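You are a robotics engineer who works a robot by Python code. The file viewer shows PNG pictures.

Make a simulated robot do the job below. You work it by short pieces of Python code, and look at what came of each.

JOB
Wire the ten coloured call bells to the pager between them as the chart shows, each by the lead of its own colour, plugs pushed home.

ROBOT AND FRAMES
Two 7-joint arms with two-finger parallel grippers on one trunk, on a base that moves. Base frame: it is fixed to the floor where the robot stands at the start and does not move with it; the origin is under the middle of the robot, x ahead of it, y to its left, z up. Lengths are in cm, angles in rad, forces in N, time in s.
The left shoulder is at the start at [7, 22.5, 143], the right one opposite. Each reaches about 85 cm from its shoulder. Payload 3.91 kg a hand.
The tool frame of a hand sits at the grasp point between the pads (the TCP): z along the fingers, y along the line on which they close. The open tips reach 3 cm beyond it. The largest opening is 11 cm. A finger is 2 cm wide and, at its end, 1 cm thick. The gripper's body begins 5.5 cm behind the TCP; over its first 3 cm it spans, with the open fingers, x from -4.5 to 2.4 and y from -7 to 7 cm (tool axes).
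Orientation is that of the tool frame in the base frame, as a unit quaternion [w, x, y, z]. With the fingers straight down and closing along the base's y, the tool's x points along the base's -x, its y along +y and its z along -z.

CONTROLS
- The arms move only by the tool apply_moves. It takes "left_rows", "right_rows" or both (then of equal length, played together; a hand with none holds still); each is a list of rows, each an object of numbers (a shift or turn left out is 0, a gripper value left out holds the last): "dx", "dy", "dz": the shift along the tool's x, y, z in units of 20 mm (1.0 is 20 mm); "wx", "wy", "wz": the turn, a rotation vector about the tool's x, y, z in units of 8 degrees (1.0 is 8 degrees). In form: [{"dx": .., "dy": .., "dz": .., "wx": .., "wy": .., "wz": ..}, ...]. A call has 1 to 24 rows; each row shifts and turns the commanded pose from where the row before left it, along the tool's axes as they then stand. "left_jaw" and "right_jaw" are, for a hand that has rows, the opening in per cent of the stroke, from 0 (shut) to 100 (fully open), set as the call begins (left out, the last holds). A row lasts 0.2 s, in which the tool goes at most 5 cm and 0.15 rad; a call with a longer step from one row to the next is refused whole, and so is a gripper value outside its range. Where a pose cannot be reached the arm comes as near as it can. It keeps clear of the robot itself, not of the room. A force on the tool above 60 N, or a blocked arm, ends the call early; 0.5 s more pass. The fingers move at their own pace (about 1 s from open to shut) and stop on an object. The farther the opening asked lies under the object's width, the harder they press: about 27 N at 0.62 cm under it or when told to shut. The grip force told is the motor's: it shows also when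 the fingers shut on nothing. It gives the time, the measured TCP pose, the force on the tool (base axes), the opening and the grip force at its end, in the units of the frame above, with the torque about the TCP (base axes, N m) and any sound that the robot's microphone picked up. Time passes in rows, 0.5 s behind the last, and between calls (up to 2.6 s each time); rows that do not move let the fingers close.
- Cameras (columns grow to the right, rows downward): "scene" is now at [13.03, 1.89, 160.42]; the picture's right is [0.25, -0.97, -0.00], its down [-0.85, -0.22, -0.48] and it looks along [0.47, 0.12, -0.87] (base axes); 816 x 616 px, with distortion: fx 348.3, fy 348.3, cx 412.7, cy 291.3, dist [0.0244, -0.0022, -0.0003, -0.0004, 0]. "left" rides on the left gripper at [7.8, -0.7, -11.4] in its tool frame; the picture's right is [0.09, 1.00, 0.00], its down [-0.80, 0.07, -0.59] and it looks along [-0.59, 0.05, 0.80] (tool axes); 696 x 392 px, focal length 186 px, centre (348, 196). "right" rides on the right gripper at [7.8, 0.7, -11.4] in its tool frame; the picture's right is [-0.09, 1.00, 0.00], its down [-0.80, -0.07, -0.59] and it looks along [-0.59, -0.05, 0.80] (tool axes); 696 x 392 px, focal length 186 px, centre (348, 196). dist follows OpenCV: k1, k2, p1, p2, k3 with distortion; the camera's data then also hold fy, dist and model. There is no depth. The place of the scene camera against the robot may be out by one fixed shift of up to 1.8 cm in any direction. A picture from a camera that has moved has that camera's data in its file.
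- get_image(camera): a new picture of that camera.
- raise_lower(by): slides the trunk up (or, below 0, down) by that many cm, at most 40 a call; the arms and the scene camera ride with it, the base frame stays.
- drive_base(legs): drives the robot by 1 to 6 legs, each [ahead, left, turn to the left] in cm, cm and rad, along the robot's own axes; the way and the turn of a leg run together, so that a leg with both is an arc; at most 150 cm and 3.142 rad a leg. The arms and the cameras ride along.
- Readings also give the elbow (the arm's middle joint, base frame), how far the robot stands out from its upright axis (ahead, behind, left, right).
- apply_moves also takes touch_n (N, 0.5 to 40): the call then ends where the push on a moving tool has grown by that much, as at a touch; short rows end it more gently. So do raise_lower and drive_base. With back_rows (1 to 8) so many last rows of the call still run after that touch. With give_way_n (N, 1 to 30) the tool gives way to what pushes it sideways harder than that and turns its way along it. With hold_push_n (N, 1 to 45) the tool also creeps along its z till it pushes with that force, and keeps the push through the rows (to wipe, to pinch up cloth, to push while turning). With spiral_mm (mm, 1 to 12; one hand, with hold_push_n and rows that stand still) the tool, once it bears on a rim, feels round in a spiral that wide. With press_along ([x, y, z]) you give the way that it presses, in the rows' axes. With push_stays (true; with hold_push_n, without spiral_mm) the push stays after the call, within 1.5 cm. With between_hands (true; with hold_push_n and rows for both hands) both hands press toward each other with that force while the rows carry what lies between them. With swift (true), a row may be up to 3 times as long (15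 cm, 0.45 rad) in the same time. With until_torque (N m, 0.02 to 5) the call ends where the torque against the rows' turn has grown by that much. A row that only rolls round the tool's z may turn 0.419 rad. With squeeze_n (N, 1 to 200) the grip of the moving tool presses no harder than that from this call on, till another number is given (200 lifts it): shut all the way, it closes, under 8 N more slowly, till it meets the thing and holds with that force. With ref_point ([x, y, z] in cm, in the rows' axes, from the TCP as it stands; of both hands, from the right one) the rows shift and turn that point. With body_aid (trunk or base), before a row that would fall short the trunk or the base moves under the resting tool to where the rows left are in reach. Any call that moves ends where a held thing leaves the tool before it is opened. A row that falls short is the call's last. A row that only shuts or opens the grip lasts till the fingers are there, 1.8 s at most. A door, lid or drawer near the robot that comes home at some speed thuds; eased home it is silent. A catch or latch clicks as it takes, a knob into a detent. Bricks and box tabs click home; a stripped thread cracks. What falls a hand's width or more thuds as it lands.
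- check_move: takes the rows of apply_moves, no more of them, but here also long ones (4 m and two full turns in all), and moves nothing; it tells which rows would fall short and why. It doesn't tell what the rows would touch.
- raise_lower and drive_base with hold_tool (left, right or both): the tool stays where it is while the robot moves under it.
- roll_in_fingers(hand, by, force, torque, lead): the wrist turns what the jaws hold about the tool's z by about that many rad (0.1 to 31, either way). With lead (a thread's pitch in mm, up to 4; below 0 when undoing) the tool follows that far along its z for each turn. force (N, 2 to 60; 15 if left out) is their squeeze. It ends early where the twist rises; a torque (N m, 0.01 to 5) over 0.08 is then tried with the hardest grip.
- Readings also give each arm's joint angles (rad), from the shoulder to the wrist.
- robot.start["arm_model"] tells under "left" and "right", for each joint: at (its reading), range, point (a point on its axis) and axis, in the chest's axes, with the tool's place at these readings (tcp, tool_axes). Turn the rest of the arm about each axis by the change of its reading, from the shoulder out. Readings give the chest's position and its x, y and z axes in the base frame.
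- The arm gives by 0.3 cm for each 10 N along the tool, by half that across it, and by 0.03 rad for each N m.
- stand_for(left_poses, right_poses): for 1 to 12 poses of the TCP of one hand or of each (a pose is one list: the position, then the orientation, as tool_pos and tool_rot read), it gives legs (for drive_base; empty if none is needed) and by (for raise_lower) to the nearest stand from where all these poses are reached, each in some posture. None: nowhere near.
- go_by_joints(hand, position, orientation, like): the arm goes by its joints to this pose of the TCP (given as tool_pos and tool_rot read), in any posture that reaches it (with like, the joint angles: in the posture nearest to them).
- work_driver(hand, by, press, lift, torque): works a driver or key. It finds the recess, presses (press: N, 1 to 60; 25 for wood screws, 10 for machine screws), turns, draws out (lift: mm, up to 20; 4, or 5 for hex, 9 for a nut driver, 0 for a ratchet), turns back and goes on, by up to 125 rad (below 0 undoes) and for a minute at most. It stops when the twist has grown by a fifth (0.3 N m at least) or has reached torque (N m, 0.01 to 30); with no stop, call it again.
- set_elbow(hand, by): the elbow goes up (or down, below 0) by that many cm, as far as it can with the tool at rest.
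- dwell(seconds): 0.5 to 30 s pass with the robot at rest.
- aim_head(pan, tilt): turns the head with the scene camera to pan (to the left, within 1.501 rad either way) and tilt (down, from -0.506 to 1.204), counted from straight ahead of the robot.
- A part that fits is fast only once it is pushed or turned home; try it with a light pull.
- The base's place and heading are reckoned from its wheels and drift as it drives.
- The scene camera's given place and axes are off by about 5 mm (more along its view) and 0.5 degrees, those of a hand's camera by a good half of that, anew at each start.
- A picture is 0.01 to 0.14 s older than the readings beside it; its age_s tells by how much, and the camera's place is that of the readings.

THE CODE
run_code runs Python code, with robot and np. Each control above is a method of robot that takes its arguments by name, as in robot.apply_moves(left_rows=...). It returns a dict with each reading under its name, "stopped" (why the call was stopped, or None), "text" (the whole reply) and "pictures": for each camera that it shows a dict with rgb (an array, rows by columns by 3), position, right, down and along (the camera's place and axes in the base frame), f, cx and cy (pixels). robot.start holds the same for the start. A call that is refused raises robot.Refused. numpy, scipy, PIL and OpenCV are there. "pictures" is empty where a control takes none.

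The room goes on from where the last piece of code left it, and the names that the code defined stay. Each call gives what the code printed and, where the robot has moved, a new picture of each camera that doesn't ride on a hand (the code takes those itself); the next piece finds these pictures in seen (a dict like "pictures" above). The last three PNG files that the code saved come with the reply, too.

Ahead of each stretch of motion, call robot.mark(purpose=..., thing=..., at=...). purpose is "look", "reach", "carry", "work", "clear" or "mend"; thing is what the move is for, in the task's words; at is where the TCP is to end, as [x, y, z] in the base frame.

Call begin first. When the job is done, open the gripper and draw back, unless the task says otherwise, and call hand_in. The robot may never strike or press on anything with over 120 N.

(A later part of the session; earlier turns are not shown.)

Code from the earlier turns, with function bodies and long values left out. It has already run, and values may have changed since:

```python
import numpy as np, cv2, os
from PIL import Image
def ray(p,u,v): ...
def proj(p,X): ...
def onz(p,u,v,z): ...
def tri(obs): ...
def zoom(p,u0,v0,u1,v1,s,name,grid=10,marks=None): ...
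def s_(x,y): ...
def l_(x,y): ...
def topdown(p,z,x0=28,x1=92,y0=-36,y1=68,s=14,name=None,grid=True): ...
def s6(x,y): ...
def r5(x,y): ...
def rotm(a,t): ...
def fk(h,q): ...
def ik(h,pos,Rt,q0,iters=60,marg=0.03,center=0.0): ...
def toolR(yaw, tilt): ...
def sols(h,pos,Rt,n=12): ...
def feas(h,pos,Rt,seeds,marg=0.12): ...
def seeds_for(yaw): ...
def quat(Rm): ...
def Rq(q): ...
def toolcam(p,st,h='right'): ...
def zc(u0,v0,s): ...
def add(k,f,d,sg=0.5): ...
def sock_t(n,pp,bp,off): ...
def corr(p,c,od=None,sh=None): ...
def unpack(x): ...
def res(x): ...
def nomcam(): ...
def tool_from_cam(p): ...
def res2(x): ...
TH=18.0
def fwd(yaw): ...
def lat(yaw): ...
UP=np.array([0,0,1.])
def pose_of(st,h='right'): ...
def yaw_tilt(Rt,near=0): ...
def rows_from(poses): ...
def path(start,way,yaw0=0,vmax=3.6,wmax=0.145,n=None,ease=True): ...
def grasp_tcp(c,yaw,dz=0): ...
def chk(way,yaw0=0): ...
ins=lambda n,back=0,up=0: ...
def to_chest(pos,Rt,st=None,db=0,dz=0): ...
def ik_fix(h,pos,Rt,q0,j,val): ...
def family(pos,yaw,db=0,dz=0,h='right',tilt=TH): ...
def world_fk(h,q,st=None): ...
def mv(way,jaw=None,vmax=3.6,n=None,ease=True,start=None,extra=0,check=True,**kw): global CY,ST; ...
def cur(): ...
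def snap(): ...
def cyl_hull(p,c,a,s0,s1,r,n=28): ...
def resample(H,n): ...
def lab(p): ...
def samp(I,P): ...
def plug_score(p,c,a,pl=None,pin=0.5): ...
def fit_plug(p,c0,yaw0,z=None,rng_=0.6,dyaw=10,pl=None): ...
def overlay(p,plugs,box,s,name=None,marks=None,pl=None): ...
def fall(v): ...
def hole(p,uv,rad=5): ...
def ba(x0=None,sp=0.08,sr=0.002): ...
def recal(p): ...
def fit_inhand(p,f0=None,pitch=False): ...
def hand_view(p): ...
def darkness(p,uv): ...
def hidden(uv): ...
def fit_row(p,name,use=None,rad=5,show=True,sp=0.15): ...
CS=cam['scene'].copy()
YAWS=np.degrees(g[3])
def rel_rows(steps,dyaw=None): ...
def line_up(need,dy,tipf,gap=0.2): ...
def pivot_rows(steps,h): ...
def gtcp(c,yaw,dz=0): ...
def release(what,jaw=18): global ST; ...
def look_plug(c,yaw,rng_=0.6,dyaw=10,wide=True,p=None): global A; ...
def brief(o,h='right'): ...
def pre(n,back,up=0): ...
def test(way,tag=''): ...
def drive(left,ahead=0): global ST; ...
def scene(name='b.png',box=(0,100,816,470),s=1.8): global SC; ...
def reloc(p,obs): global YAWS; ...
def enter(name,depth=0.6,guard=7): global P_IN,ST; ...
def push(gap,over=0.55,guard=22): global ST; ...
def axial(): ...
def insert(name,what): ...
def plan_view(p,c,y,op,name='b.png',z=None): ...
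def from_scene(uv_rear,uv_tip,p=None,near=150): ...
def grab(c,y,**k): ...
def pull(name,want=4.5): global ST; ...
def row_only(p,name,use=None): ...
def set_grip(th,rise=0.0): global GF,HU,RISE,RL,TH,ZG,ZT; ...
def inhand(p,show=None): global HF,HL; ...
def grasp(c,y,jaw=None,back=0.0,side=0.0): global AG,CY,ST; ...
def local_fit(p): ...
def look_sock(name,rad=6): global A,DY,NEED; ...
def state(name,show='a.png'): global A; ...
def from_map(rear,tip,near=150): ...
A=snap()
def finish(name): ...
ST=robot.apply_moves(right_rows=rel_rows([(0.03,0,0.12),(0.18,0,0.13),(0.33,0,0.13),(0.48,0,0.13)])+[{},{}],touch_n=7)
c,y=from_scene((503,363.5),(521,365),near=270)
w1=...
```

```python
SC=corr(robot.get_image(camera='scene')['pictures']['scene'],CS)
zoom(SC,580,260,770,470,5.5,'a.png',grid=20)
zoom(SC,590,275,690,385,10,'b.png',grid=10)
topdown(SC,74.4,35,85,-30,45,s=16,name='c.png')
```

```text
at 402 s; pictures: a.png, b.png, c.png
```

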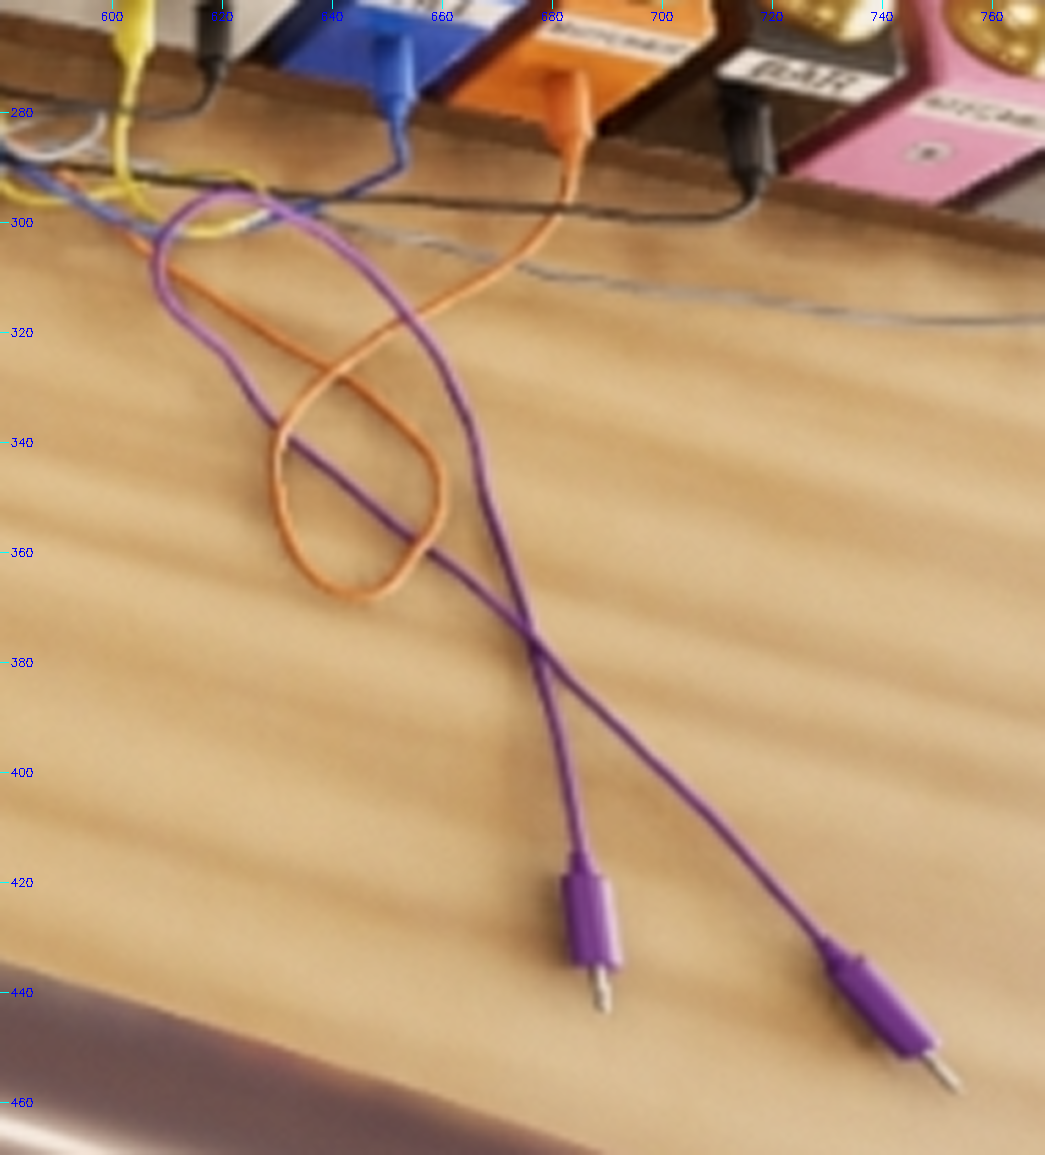

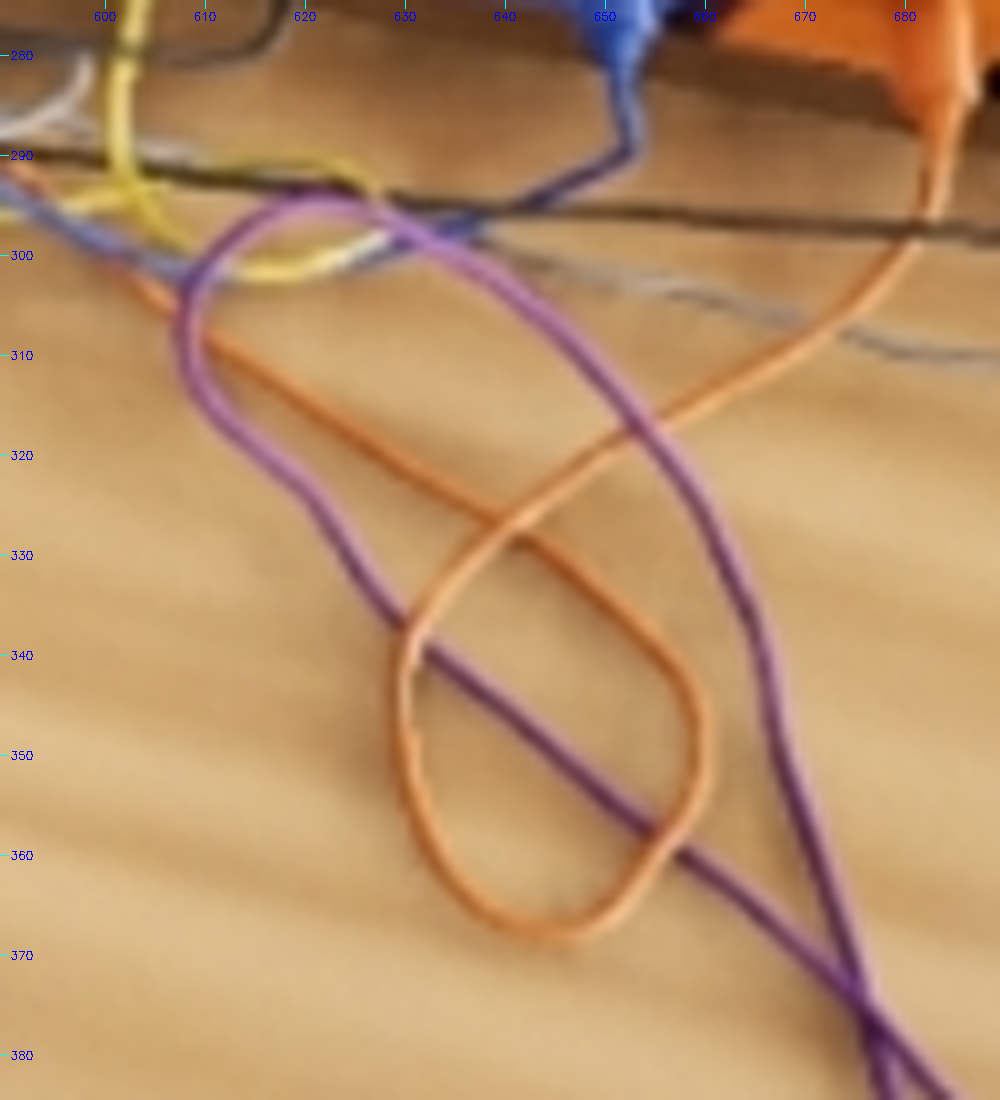

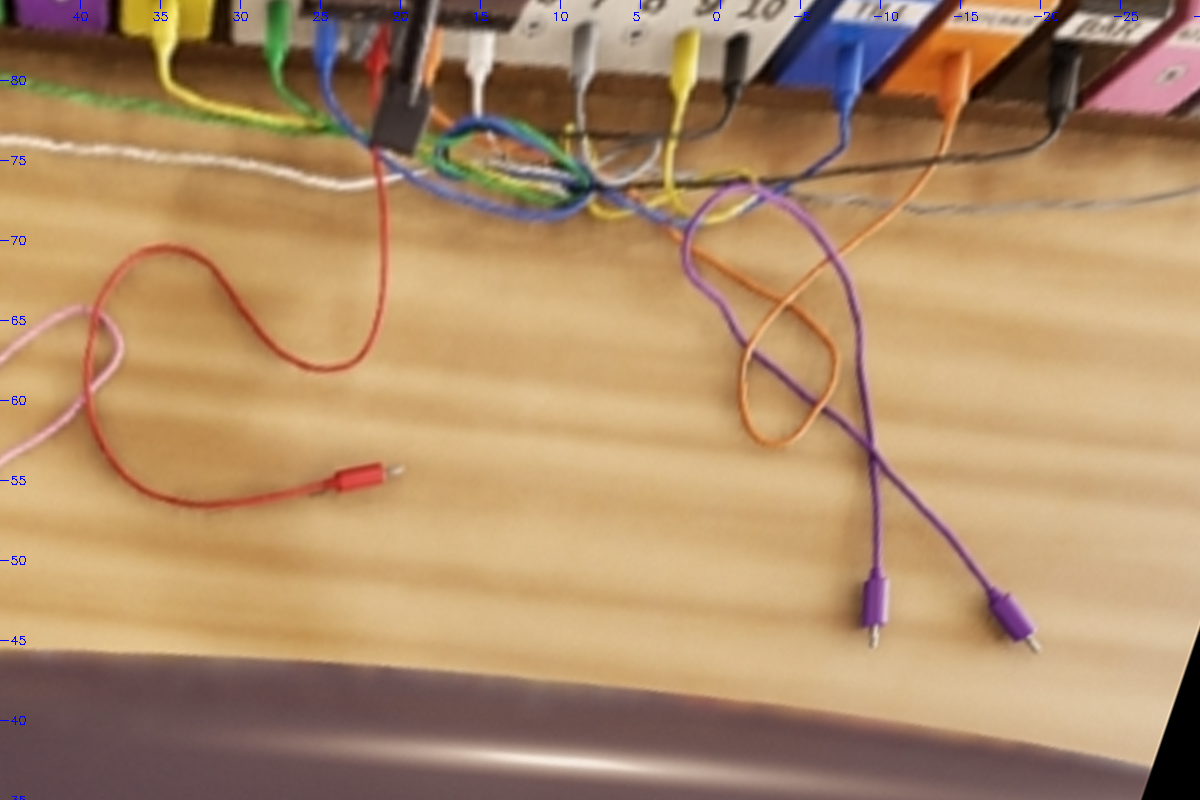

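```python
ims=[robot.get_image(camera='scene')['pictures']['scene']['rgb'].astype(np.float32) for _ in range(6)]
av=np.mean(ims,0)
cr_=av[355:400,655:700]
b=cv2.resize(cr_,None,fx=18,fy=18,interpolation=cv2.INTER_LANCZOS4)
g=cv2.resize(cr_[:,:,1],None,fx=18,fy=18,interpolation=cv2.INTER_NEAREST); g=np.clip((g-20)*255/120,0,255)
Image.fromarray(np.hstack([np.clip(b*1.25,0,255),np.dstack([g]*3)]).astype(np.uint8)).save('a.png')
cA,yA=from_scene((685,418),(689,443),near=190)
cB,yB=from_scene((733,435),(754,458),near=220)
p0=cur()[0]
for c,y in ((cA,yA),(cB,yB)):
    test([(p0+UP*4.5-fwd(YAWS)*1,YAWS+3,TH),((62,5,90),y/2,TH),(gtcp(c,y,4.5),y,TH),(gtcp(c,y,0),y,TH)])
```

```text
scene plug [47.264 -9.524 74.6  ] 173.7 5.14
scene plug [ 46.344 -18.014  74.6  ] 215.0 5.34
 13 every row is in reach
 15 every row is in reach
at 402 s; pictures: scene, a.png
```

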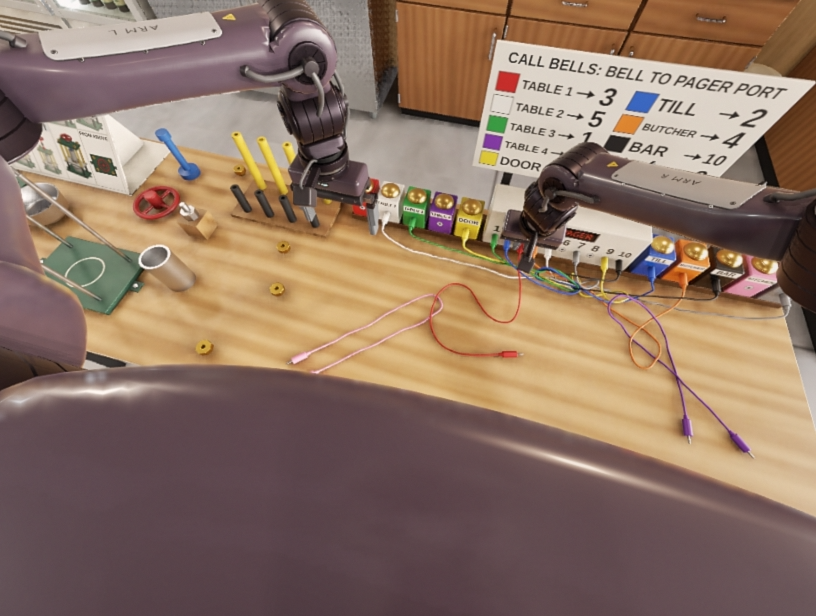

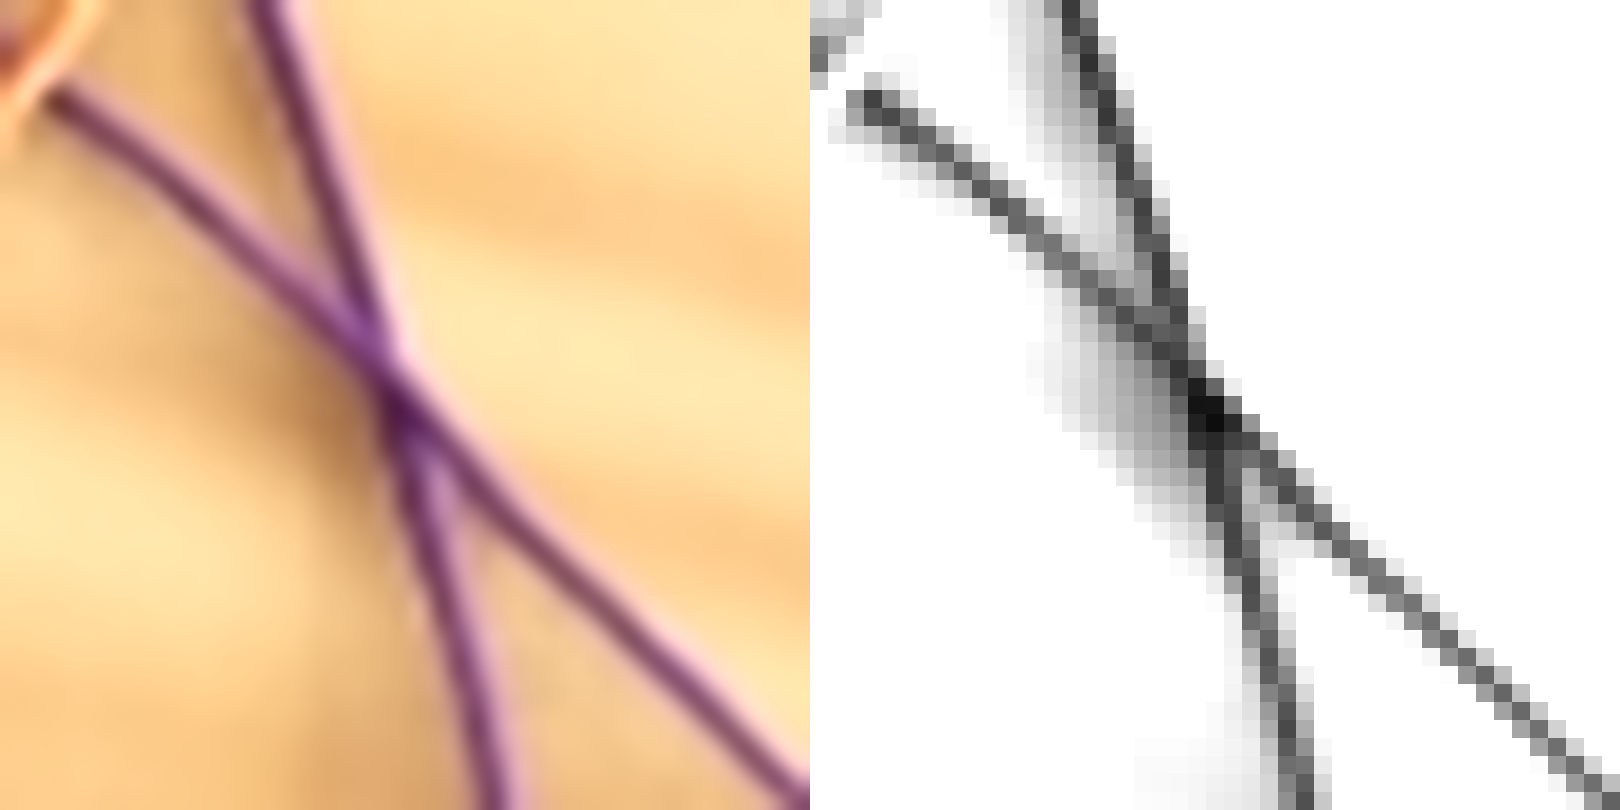

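```python
release('red plug in port 3')
p0=cur()[0]; c,y=cB,yB
robot.mark(purpose='reach',thing='purple plug',at=gtcp(c,y).tolist())
mv([(p0+UP*4.5-fwd(YAWS)*1,YAWS+3,TH),((62,2,90),y/2,TH),(gtcp(c,y,4.5),y,TH)],jaw=22)
c,y=look_plug(c,y); plan_view(A,c,y,2.4)
Image.fromarray(A['rgb']).resize((1392,784),Image.BICUBIC).save('c.png')
```

```text
t=404.1 pos=[77.92 22.61 81.48] yaw=-4.4 tilt=18.6 F=[-0.37, -0.39, -0.15] M=[-0.02, -0.01, 0.0] w=1.97 gf=0.1 q=[ 1.44  0.25 -1.99  1.12 -0.92 -0.19  2.47]
t=411.6 pos=[ 47.03 -17.44  81.7 ] yaw=215.2 tilt=18.4 F=[-0.3, 0.9, 0.1] M=[0.01, -0.02, 0.01] w=2.48 gf=0.0 q=[ 1.58  1.27 -2.2   1.54 -1.25 -0.1  -1.97]
   rows 29 aim [ 47.24 -17.38  81.7 ]
plug [ 46.301 -18.327  74.6  ] 218.4 score 5.26
at 412 s; pictures: scene, a.png, b.png, c.png
```

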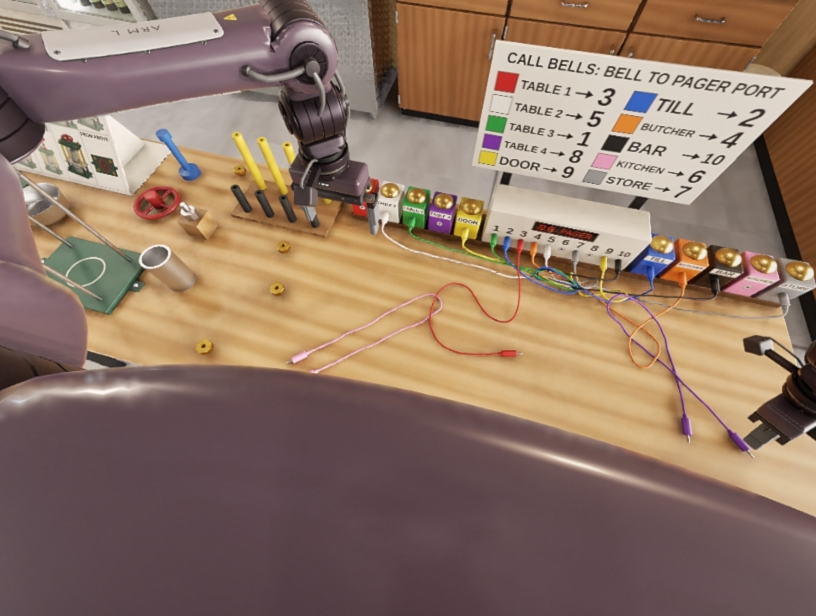

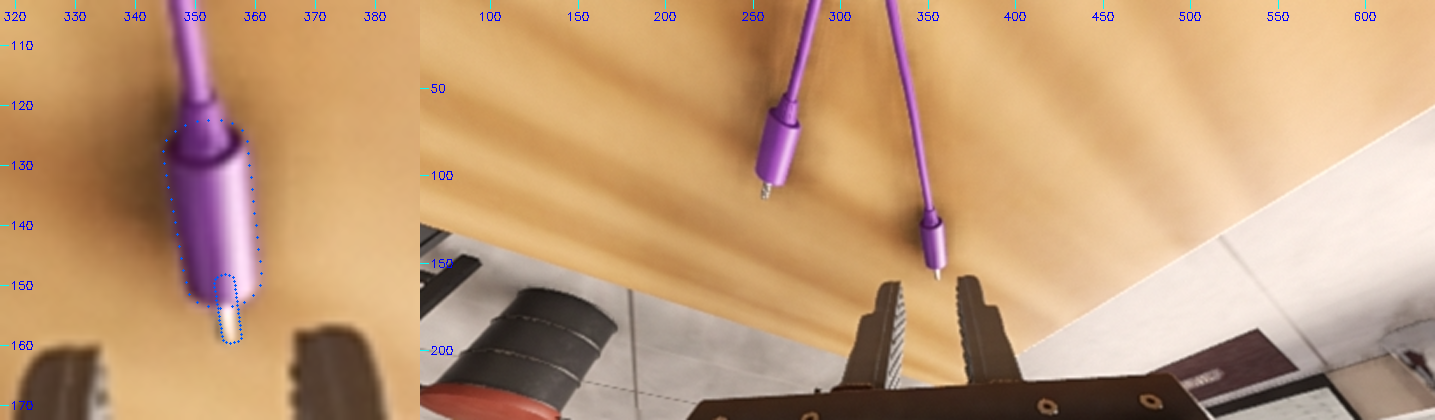

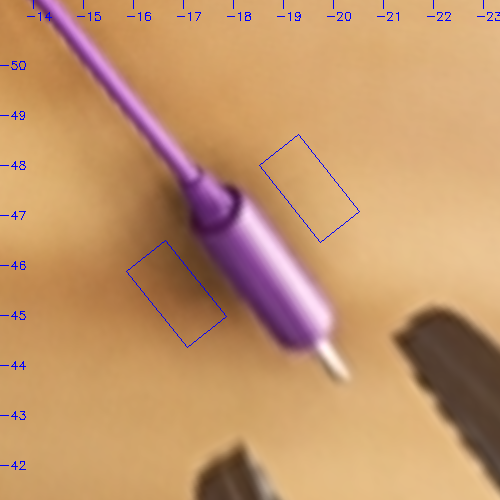

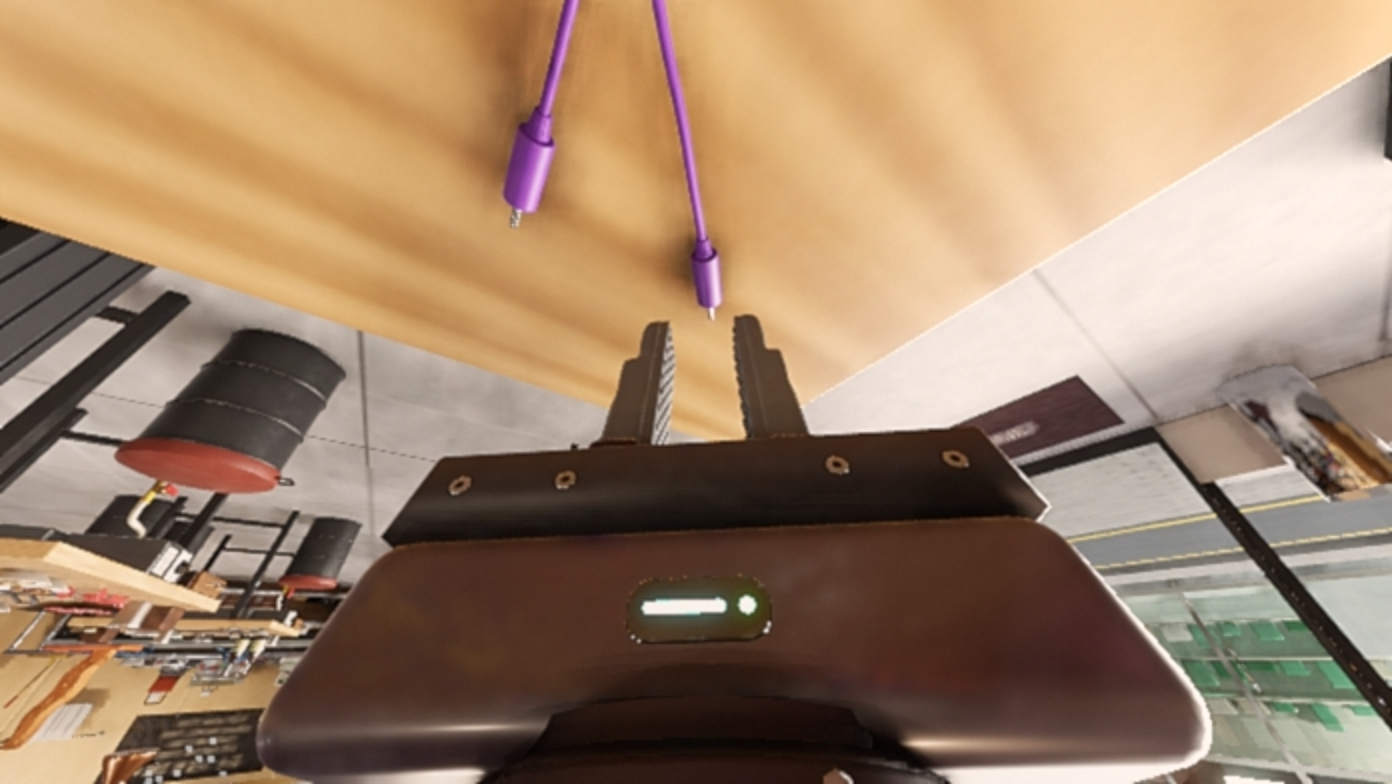

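```python
grab(c,y)
p0=cur()[0]
w=[(p0+UP*4.5+np.array([-0.8,0.8,0]),y-6,TH),((42.5,-6,86),175,TH),((44,8,89),115,TH),((55,14,98),55,TH),((68,11,96),12,TH),(pre('p8',2.0,4.5),YAWS+3,TH),(pre('p8',1.1),YAWS,TH)]
if test(w):
    robot.mark(purpose='carry',thing='purple plug to port 8',at=pre('p8',-1.3).tolist())
    mv(w,vmax=3.4)
    look_sock('p8')
    scene()
```

```text
t=414.9 pos=[ 47.25 -17.56  77.08] yaw=218.4 tilt=17.9 F=[0.2, 0.9, 0.8] M=[0.04, -0.03, -0.01] w=2.48 gf=0.2 q=[ 1.38  1.2  -2.12  1.44 -1.12 -0.13 -2.04]
   >> stopped in row 11 (right hand): the force on the tool changed by as much as was asked; the commanded pose now lies on the row's line, as far along as 
z 77.12 between fingers [ 1.29  -0.107 -2.6  ] -1.5 4.8
t=415.6 pos=[ 47.23 -17.56  77.08] yaw=218.5 tilt=17.9 F=[0.43, -0.35, 0.12] M=[-0.01, 0.01, 0.04] w=1.18 gf=27.4 q=[ 1.38  1.2  -2.12  1.44 -1.12 -0.13 -2.04]
in hand [ 1.381  0.013 -2.71 ] -0.1 4.43
 16 every row is in reach
t=423.1 pos=[74.36  7.76 81.76] yaw=-4.7 tilt=18.0 F=[0.0, -0.6, -0.1] M=[0.0, 0.01, -0.02] w=1.18 gf=27.2 q=[ 1.36  0.71 -1.82  1.36 -0.91 -0.27  2.18]
   rows 32 aim [74.27  7.8  81.51]
plug ahead now 1.38, at grasp 1.38
holes {'p6': 0.1, 'p8': 0.0}
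hole in hand frame [ 5.02   0.021 -2.876] shift from map [-0.026 -0.033  0.084 -0.     0.001] row yaw 0.19
need [ 0.99   0.021 -0.166] yaw 0.19
at 423 s; pictures: scene, a.png, b.png
```

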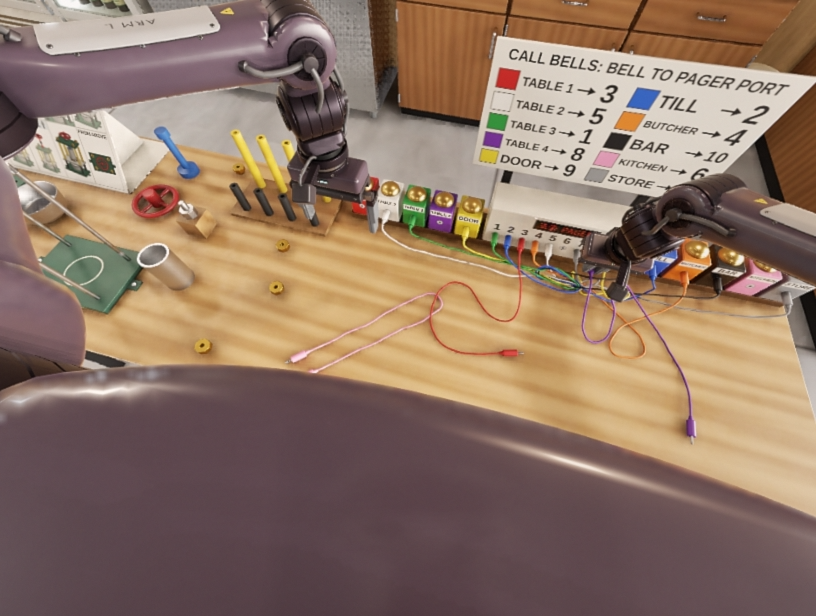

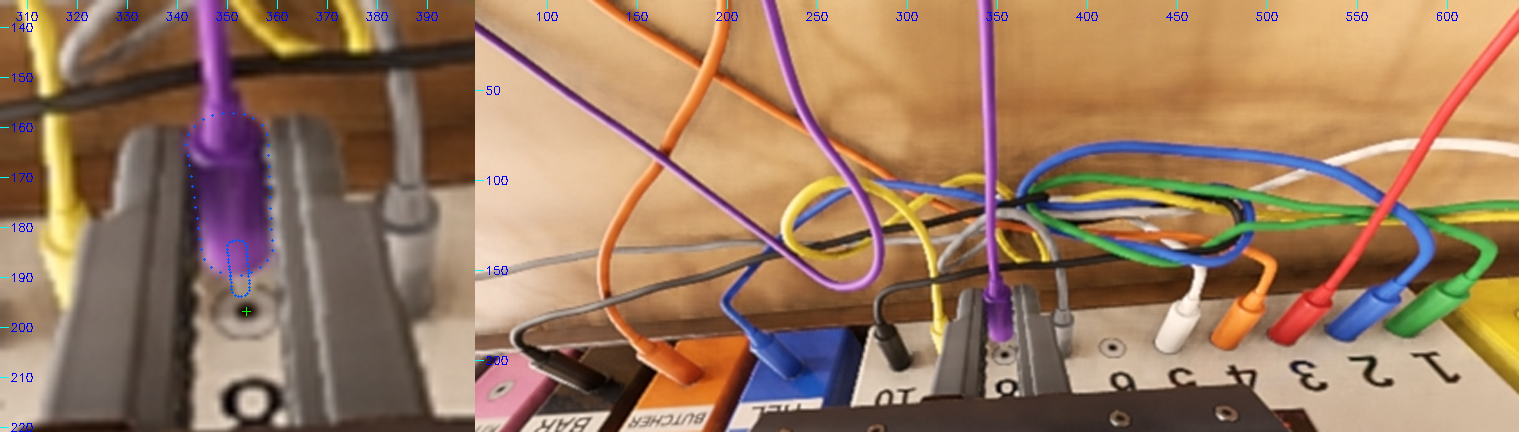

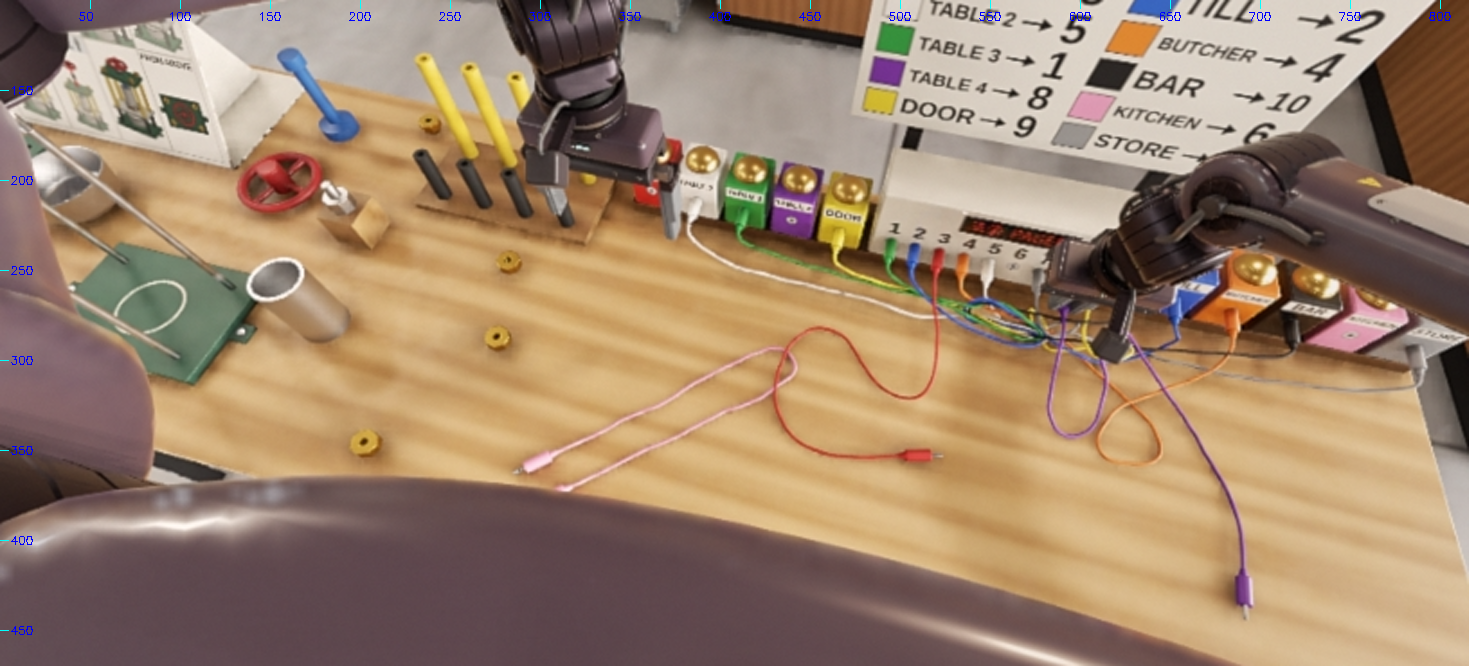

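```python
insert('p8','purple plug in port 8')
scene()
c,y=from_scene((691,420),(692,444),near=170)
p0=cur()[0]
wb=[(gtcp(c,y,5),y-5,TH),((52,0,92),115,TH),((62,18,97),50,TH),((71,34,93),12,TH),(pre('purple',2.0,4.5),YAWS+4,TH),(pre('purple',1.1),YAWS,TH)]
test([(p0+UP*4.5-fwd(YAWS)*1,YAWS+3,TH),((62,0,90),y/2,TH),(gtcp(c,y,4.5),y,TH),(gtcp(c,y,0),y,TH)]+wb)
```

```text
t=425.2 pos=[76.09  7.61 81.58] yaw=-4.5 tilt=17.7 F=[-3.26, 1.04, -0.25] M=[0.02, 0.07, -0.02] w=1.18 gf=27.1 q=[ 1.36  0.66 -1.81  1.26 -0.91 -0.23  2.15]
socket [ 3.407  0.029 -2.658] gap 0.73 (plug moved -0.04)
t=427.0 pos=[76.81  7.47 81.5 ] yaw=-4.4 tilt=17.2 F=[-15.43, 0.83, 3.01] M=[0.02, 0.24, 0.0] w=1.18 gf=26.8 q=[ 1.35  0.62 -1.8   1.19 -0.92 -0.2   2.13]
   >> heard: snap
   few holes ['p6']
socket [ 2.629 -0.001 -2.624] gap -0.01 (plug moved -0.04)
t=428.2 pos=[76.72  7.5  81.52] yaw=-4.6 tilt=18.2 F=[3.94, -1.71, -1.74] M=[0.0, -0.02, -0.01] w=1.18 gf=27.0 q=[ 1.35  0.65 -1.8   1.25 -0.9  -0.23  2.14]
pull 4.1 N
   few holes ['p6']
socket [ 2.718  0.025 -2.682] gap 0.02 (plug moved -0.04)
HOME p8
scene plug [47.034 -9.901 74.6  ] 174.3 5.12
 17 every row is in reach
at 428 s; pictures: scene, a.png, b.png
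```

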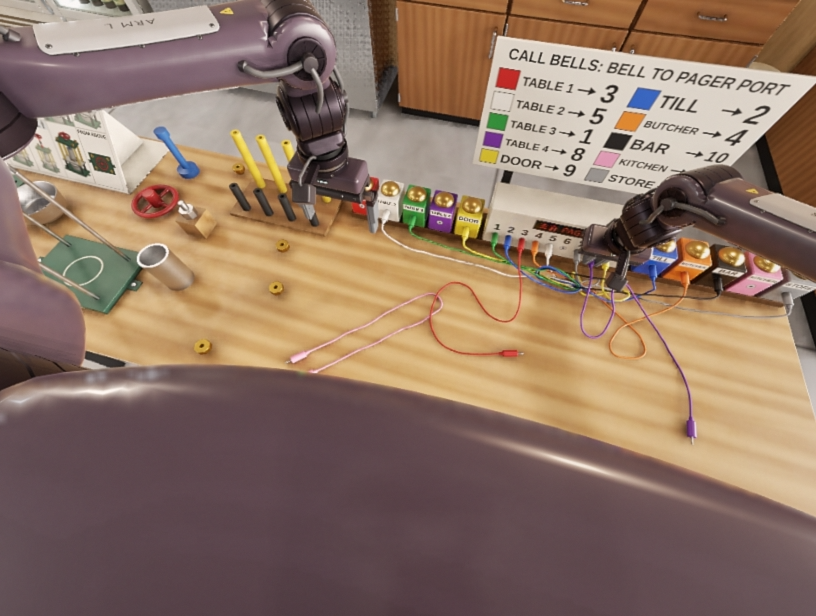

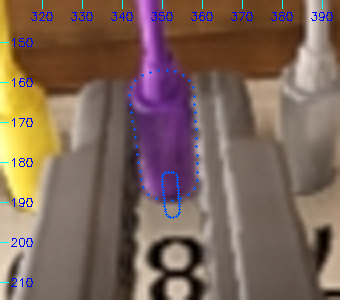

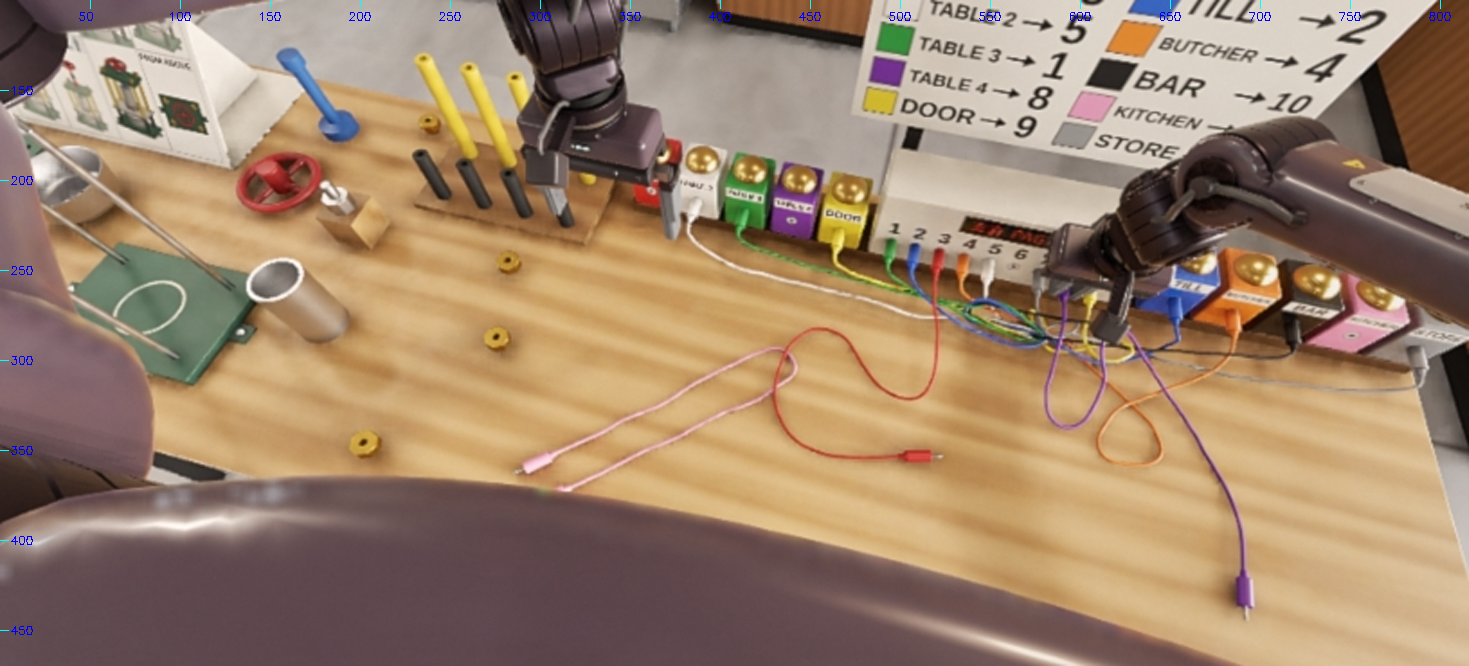

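```python
release('purple plug in port 8')
p0=cur()[0]
robot.mark(purpose='reach',thing='second purple plug',at=gtcp(c,y).tolist())
mv([(p0+UP*4.5-fwd(YAWS)*1,YAWS+3,TH),((62,-1,90),y/2,TH),(gtcp(c,y,4.5),y,TH)],jaw=22)
c,y=look_plug(c,y); plan_view(A,c,y,2.4)
SC=corr(robot.get_image(camera='scene')['pictures']['scene'],CS); zoom(SC,540,230,720,400,5.5,'c.png',grid=20)
```

```text
t=429.9 pos=[76.77  7.49 81.54] yaw=-4.6 tilt=18.1 F=[-0.17, 0.3, 0.05] M=[0.02, -0.02, -0.01] w=1.98 gf=0.1 q=[ 1.35  0.65 -1.8   1.23 -0.91 -0.23  2.14]
t=435.0 pos=[ 47.77 -10.23  81.7 ] yaw=174.6 tilt=18.1 F=[0.5, 1.0, -0.2] M=[0.02, -0.05, -0.01] w=2.47 gf=0.0 q=[ 1.65  1.19 -2.28  1.6  -1.22  0.14 -1.18]
   rows 24 aim [ 48.13 -10.01  81.7 ]
plug [ 46.816 -10.05   74.6  ] 172.0 score 5.49
at 435 s; pictures: scene, a.png, b.png, c.png
```

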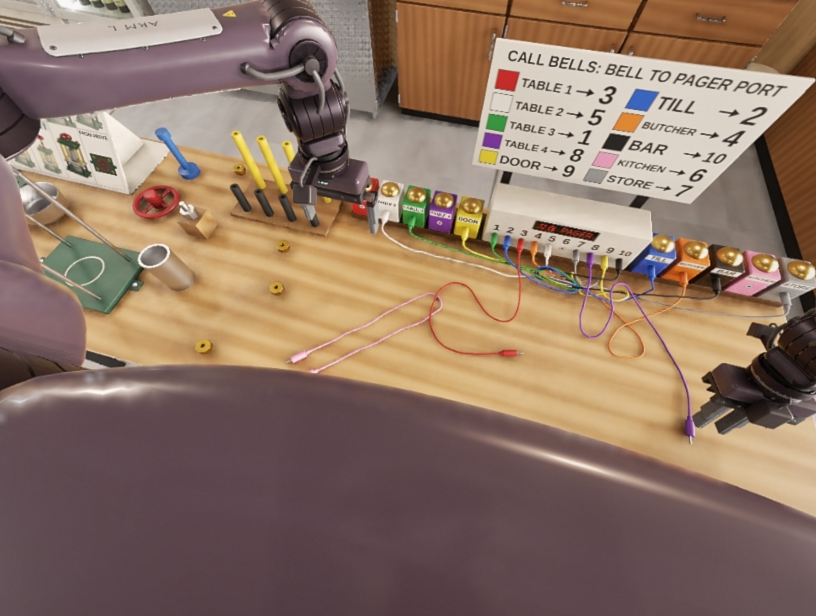

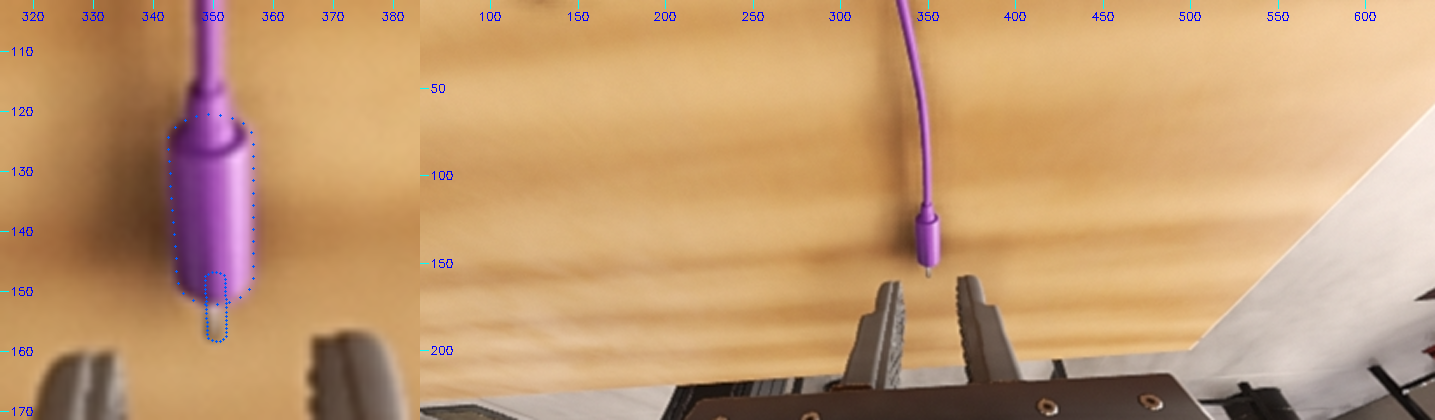

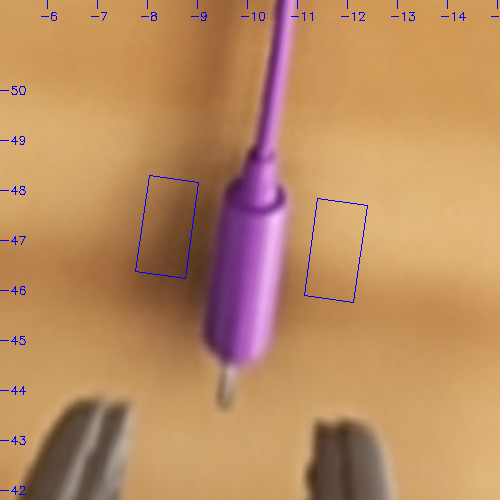

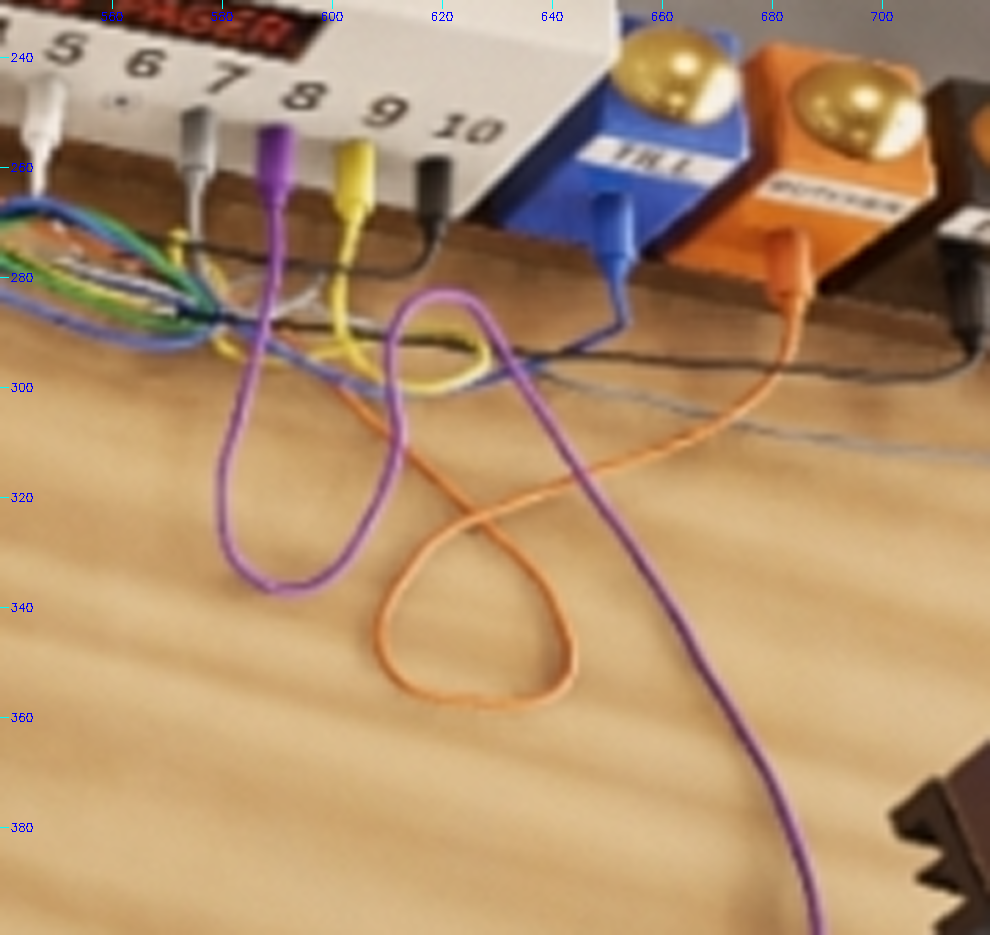

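```python
grab(c,y)
p0=cur()[0]
w=[(p0+UP*4.5,y-5,TH),((51,1,92),115,TH),((62,19,99),52,TH),((71,35,94),14,TH),(pre('purple',2.2,4.5),YAWS+4,TH),(pre('purple',1.1),YAWS,TH)]
if test(w):
    robot.mark(purpose='carry',thing='purple plug to the purple bell',at=pre('purple',-1.3).tolist())
    mv(w,vmax=3.4)
    look_sock('purple')
    scene()
```

```text
t=438.1 pos=[ 47.84 -10.11  77.13] yaw=172.0 tilt=17.9 F=[0.1, 0.5, -0.5] M=[0.0, 0.0, 0.0] w=2.47 gf=0.1 q=[ 1.45  1.13 -2.17  1.48 -1.14  0.13 -1.16]
   >> stopped in row 10 (right hand): the force on the tool changed by as much as was asked; the commanded pose now lies on the row's line, as far along as 
z 77.15 between fingers [ 1.13   0.003 -2.6  ] -1.0 5.11
t=438.8 pos=[ 47.86 -10.14  77.14] yaw=172.0 tilt=17.9 F=[-0.4, 0.27, 0.06] M=[-0.01, 0.0, -0.02] w=1.18 gf=27.5 q=[ 1.45  1.13 -2.17  1.48 -1.14  0.13 -1.16]
in hand [ 1.357  0.034 -2.71 ] -0.4 4.53
 13 every row is in reach
t=446.4 pos=[77.27 41.14 81.74] yaw=-4.7 tilt=18.2 F=[0.2, 0.2, -0.4] M=[-0.02, 0.0, 0.01] w=1.18 gf=27.6 q=[ 1.3  -0.32 -1.83  0.54 -1.05 -0.24  2.44]
   rows 27 aim [76.92 41.48 81.51]
plug ahead now 1.36, at grasp 1.36
holes {'red': 0.0, 'purple': 0.0, 'p6': 0.0}
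hole in hand frame [ 4.585  0.179 -2.818] shift from map [-0.176 -0.039  0.079  0.002  0.003] row yaw 0.31
need [ 0.578  0.179 -0.108] yaw 0.31
at 446 s; pictures: scene, a.png, b.png
```

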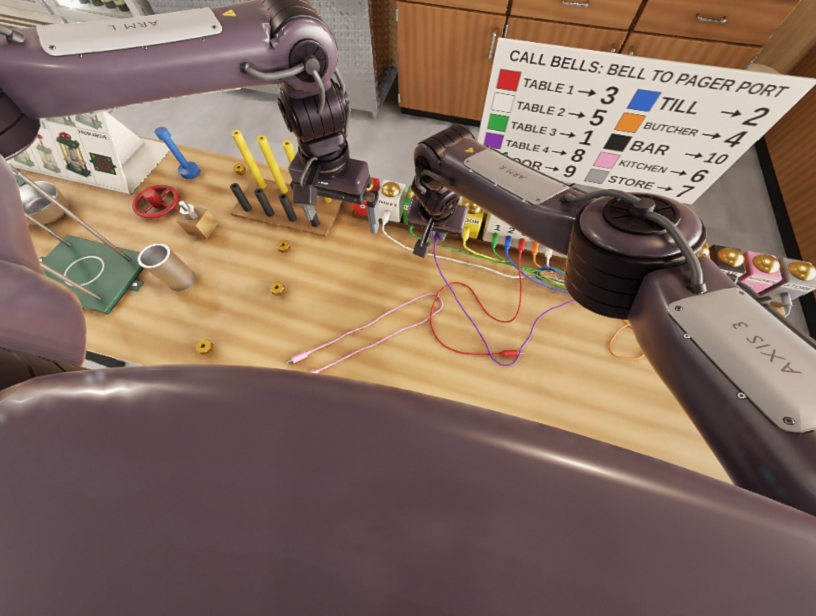

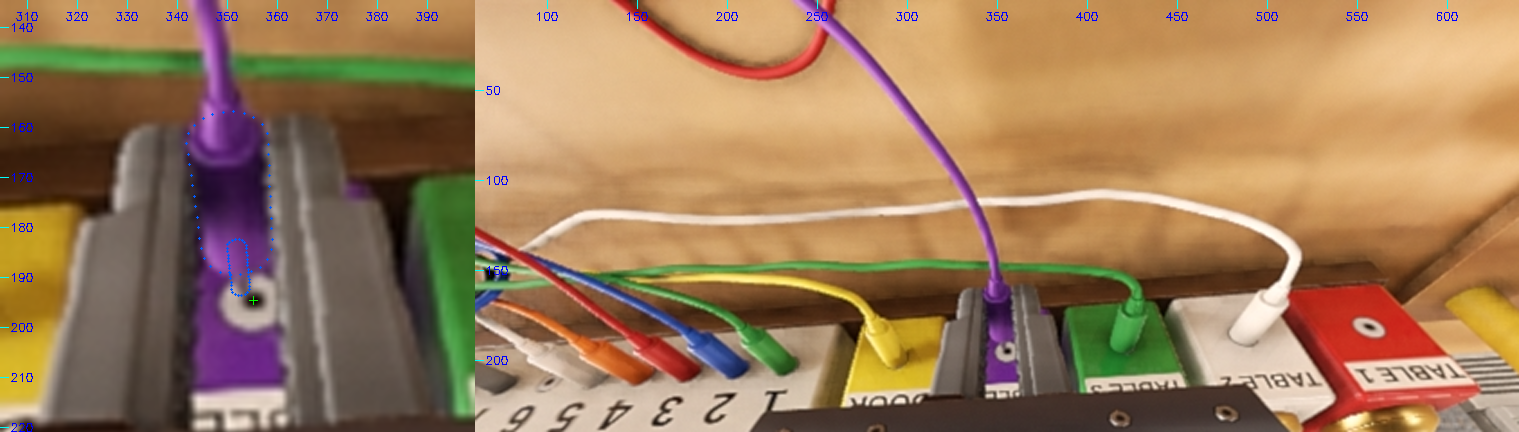

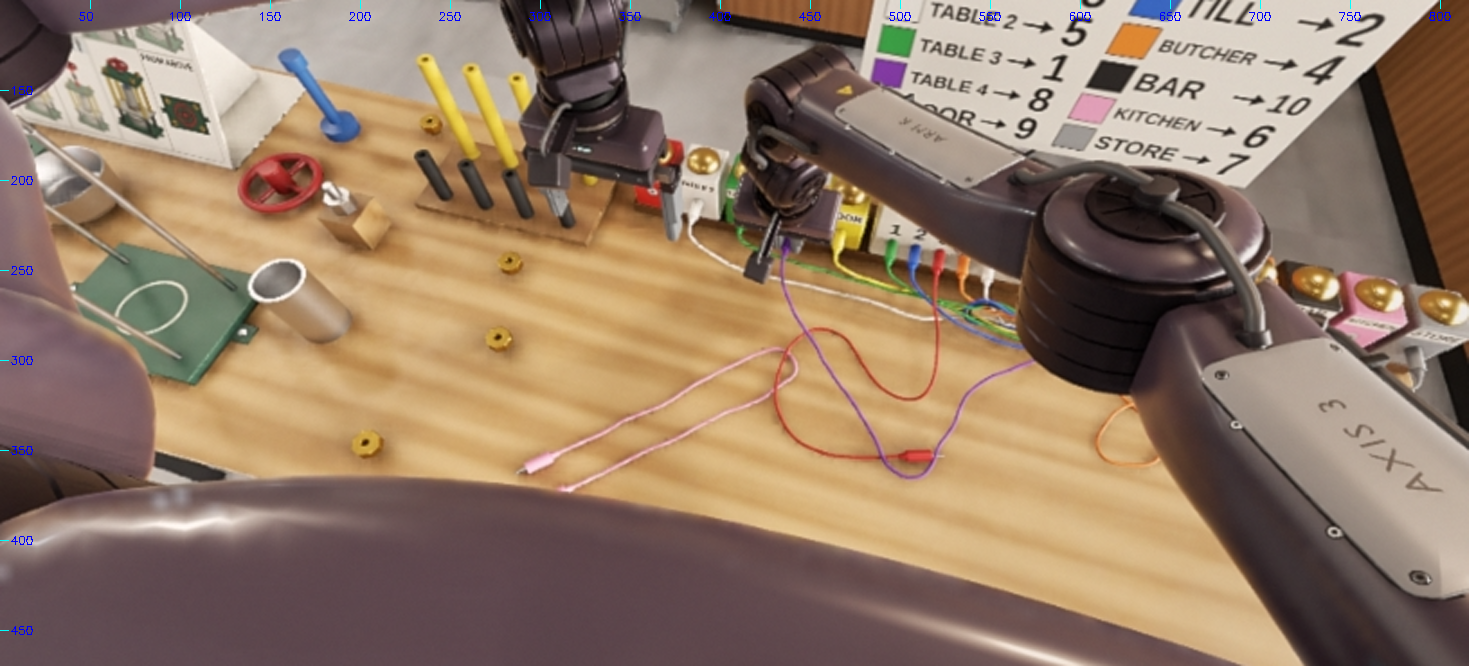

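```python
insert('purple','purple plug in the purple bell')
scene(); zoom(SC,470,325,550,385,11,'c.png',grid=10)
```

```text
t=450.1 pos=[78.27 41.34 81.5 ] yaw=-4.7 tilt=18.1 F=[-4.25, -0.87, 1.0] M=[-0.03, 0.08, -0.06] w=1.18 gf=26.8 q=[ 0.93 -0.24 -0.88  0.62 -0.74 -1.09  1.54]
socket [ 3.608  0.081 -2.676] gap 0.94 (plug moved -0.00)
t=452.1 pos=[79.3  41.28 81.54] yaw=-4.3 tilt=17.4 F=[-16.95, -0.39, 2.7] M=[-0.01, 0.29, -0.05] w=1.17 gf=26.9 q=[ 0.98 -0.29 -0.86  0.49 -0.7  -1.04  1.47]
   >> heard: snap
socket [ 2.667  0.036 -2.685] gap -0.01 (plug moved -0.16)
t=453.4 pos=[79.25 41.27 81.49] yaw=-4.2 tilt=18.3 F=[6.8, 0.55, -1.13] M=[0.01, -0.16, 0.05] w=1.17 gf=26.9 q=[ 0.94 -0.25 -0.88  0.59 -0.71 -1.06  1.51]
pull 6.7 N
socket [ 2.687  0.071 -2.68 ] gap 0.01 (plug moved -0.16)
HOME purple
at 453 s; pictures: scene, a.png, b.png, c.png
```

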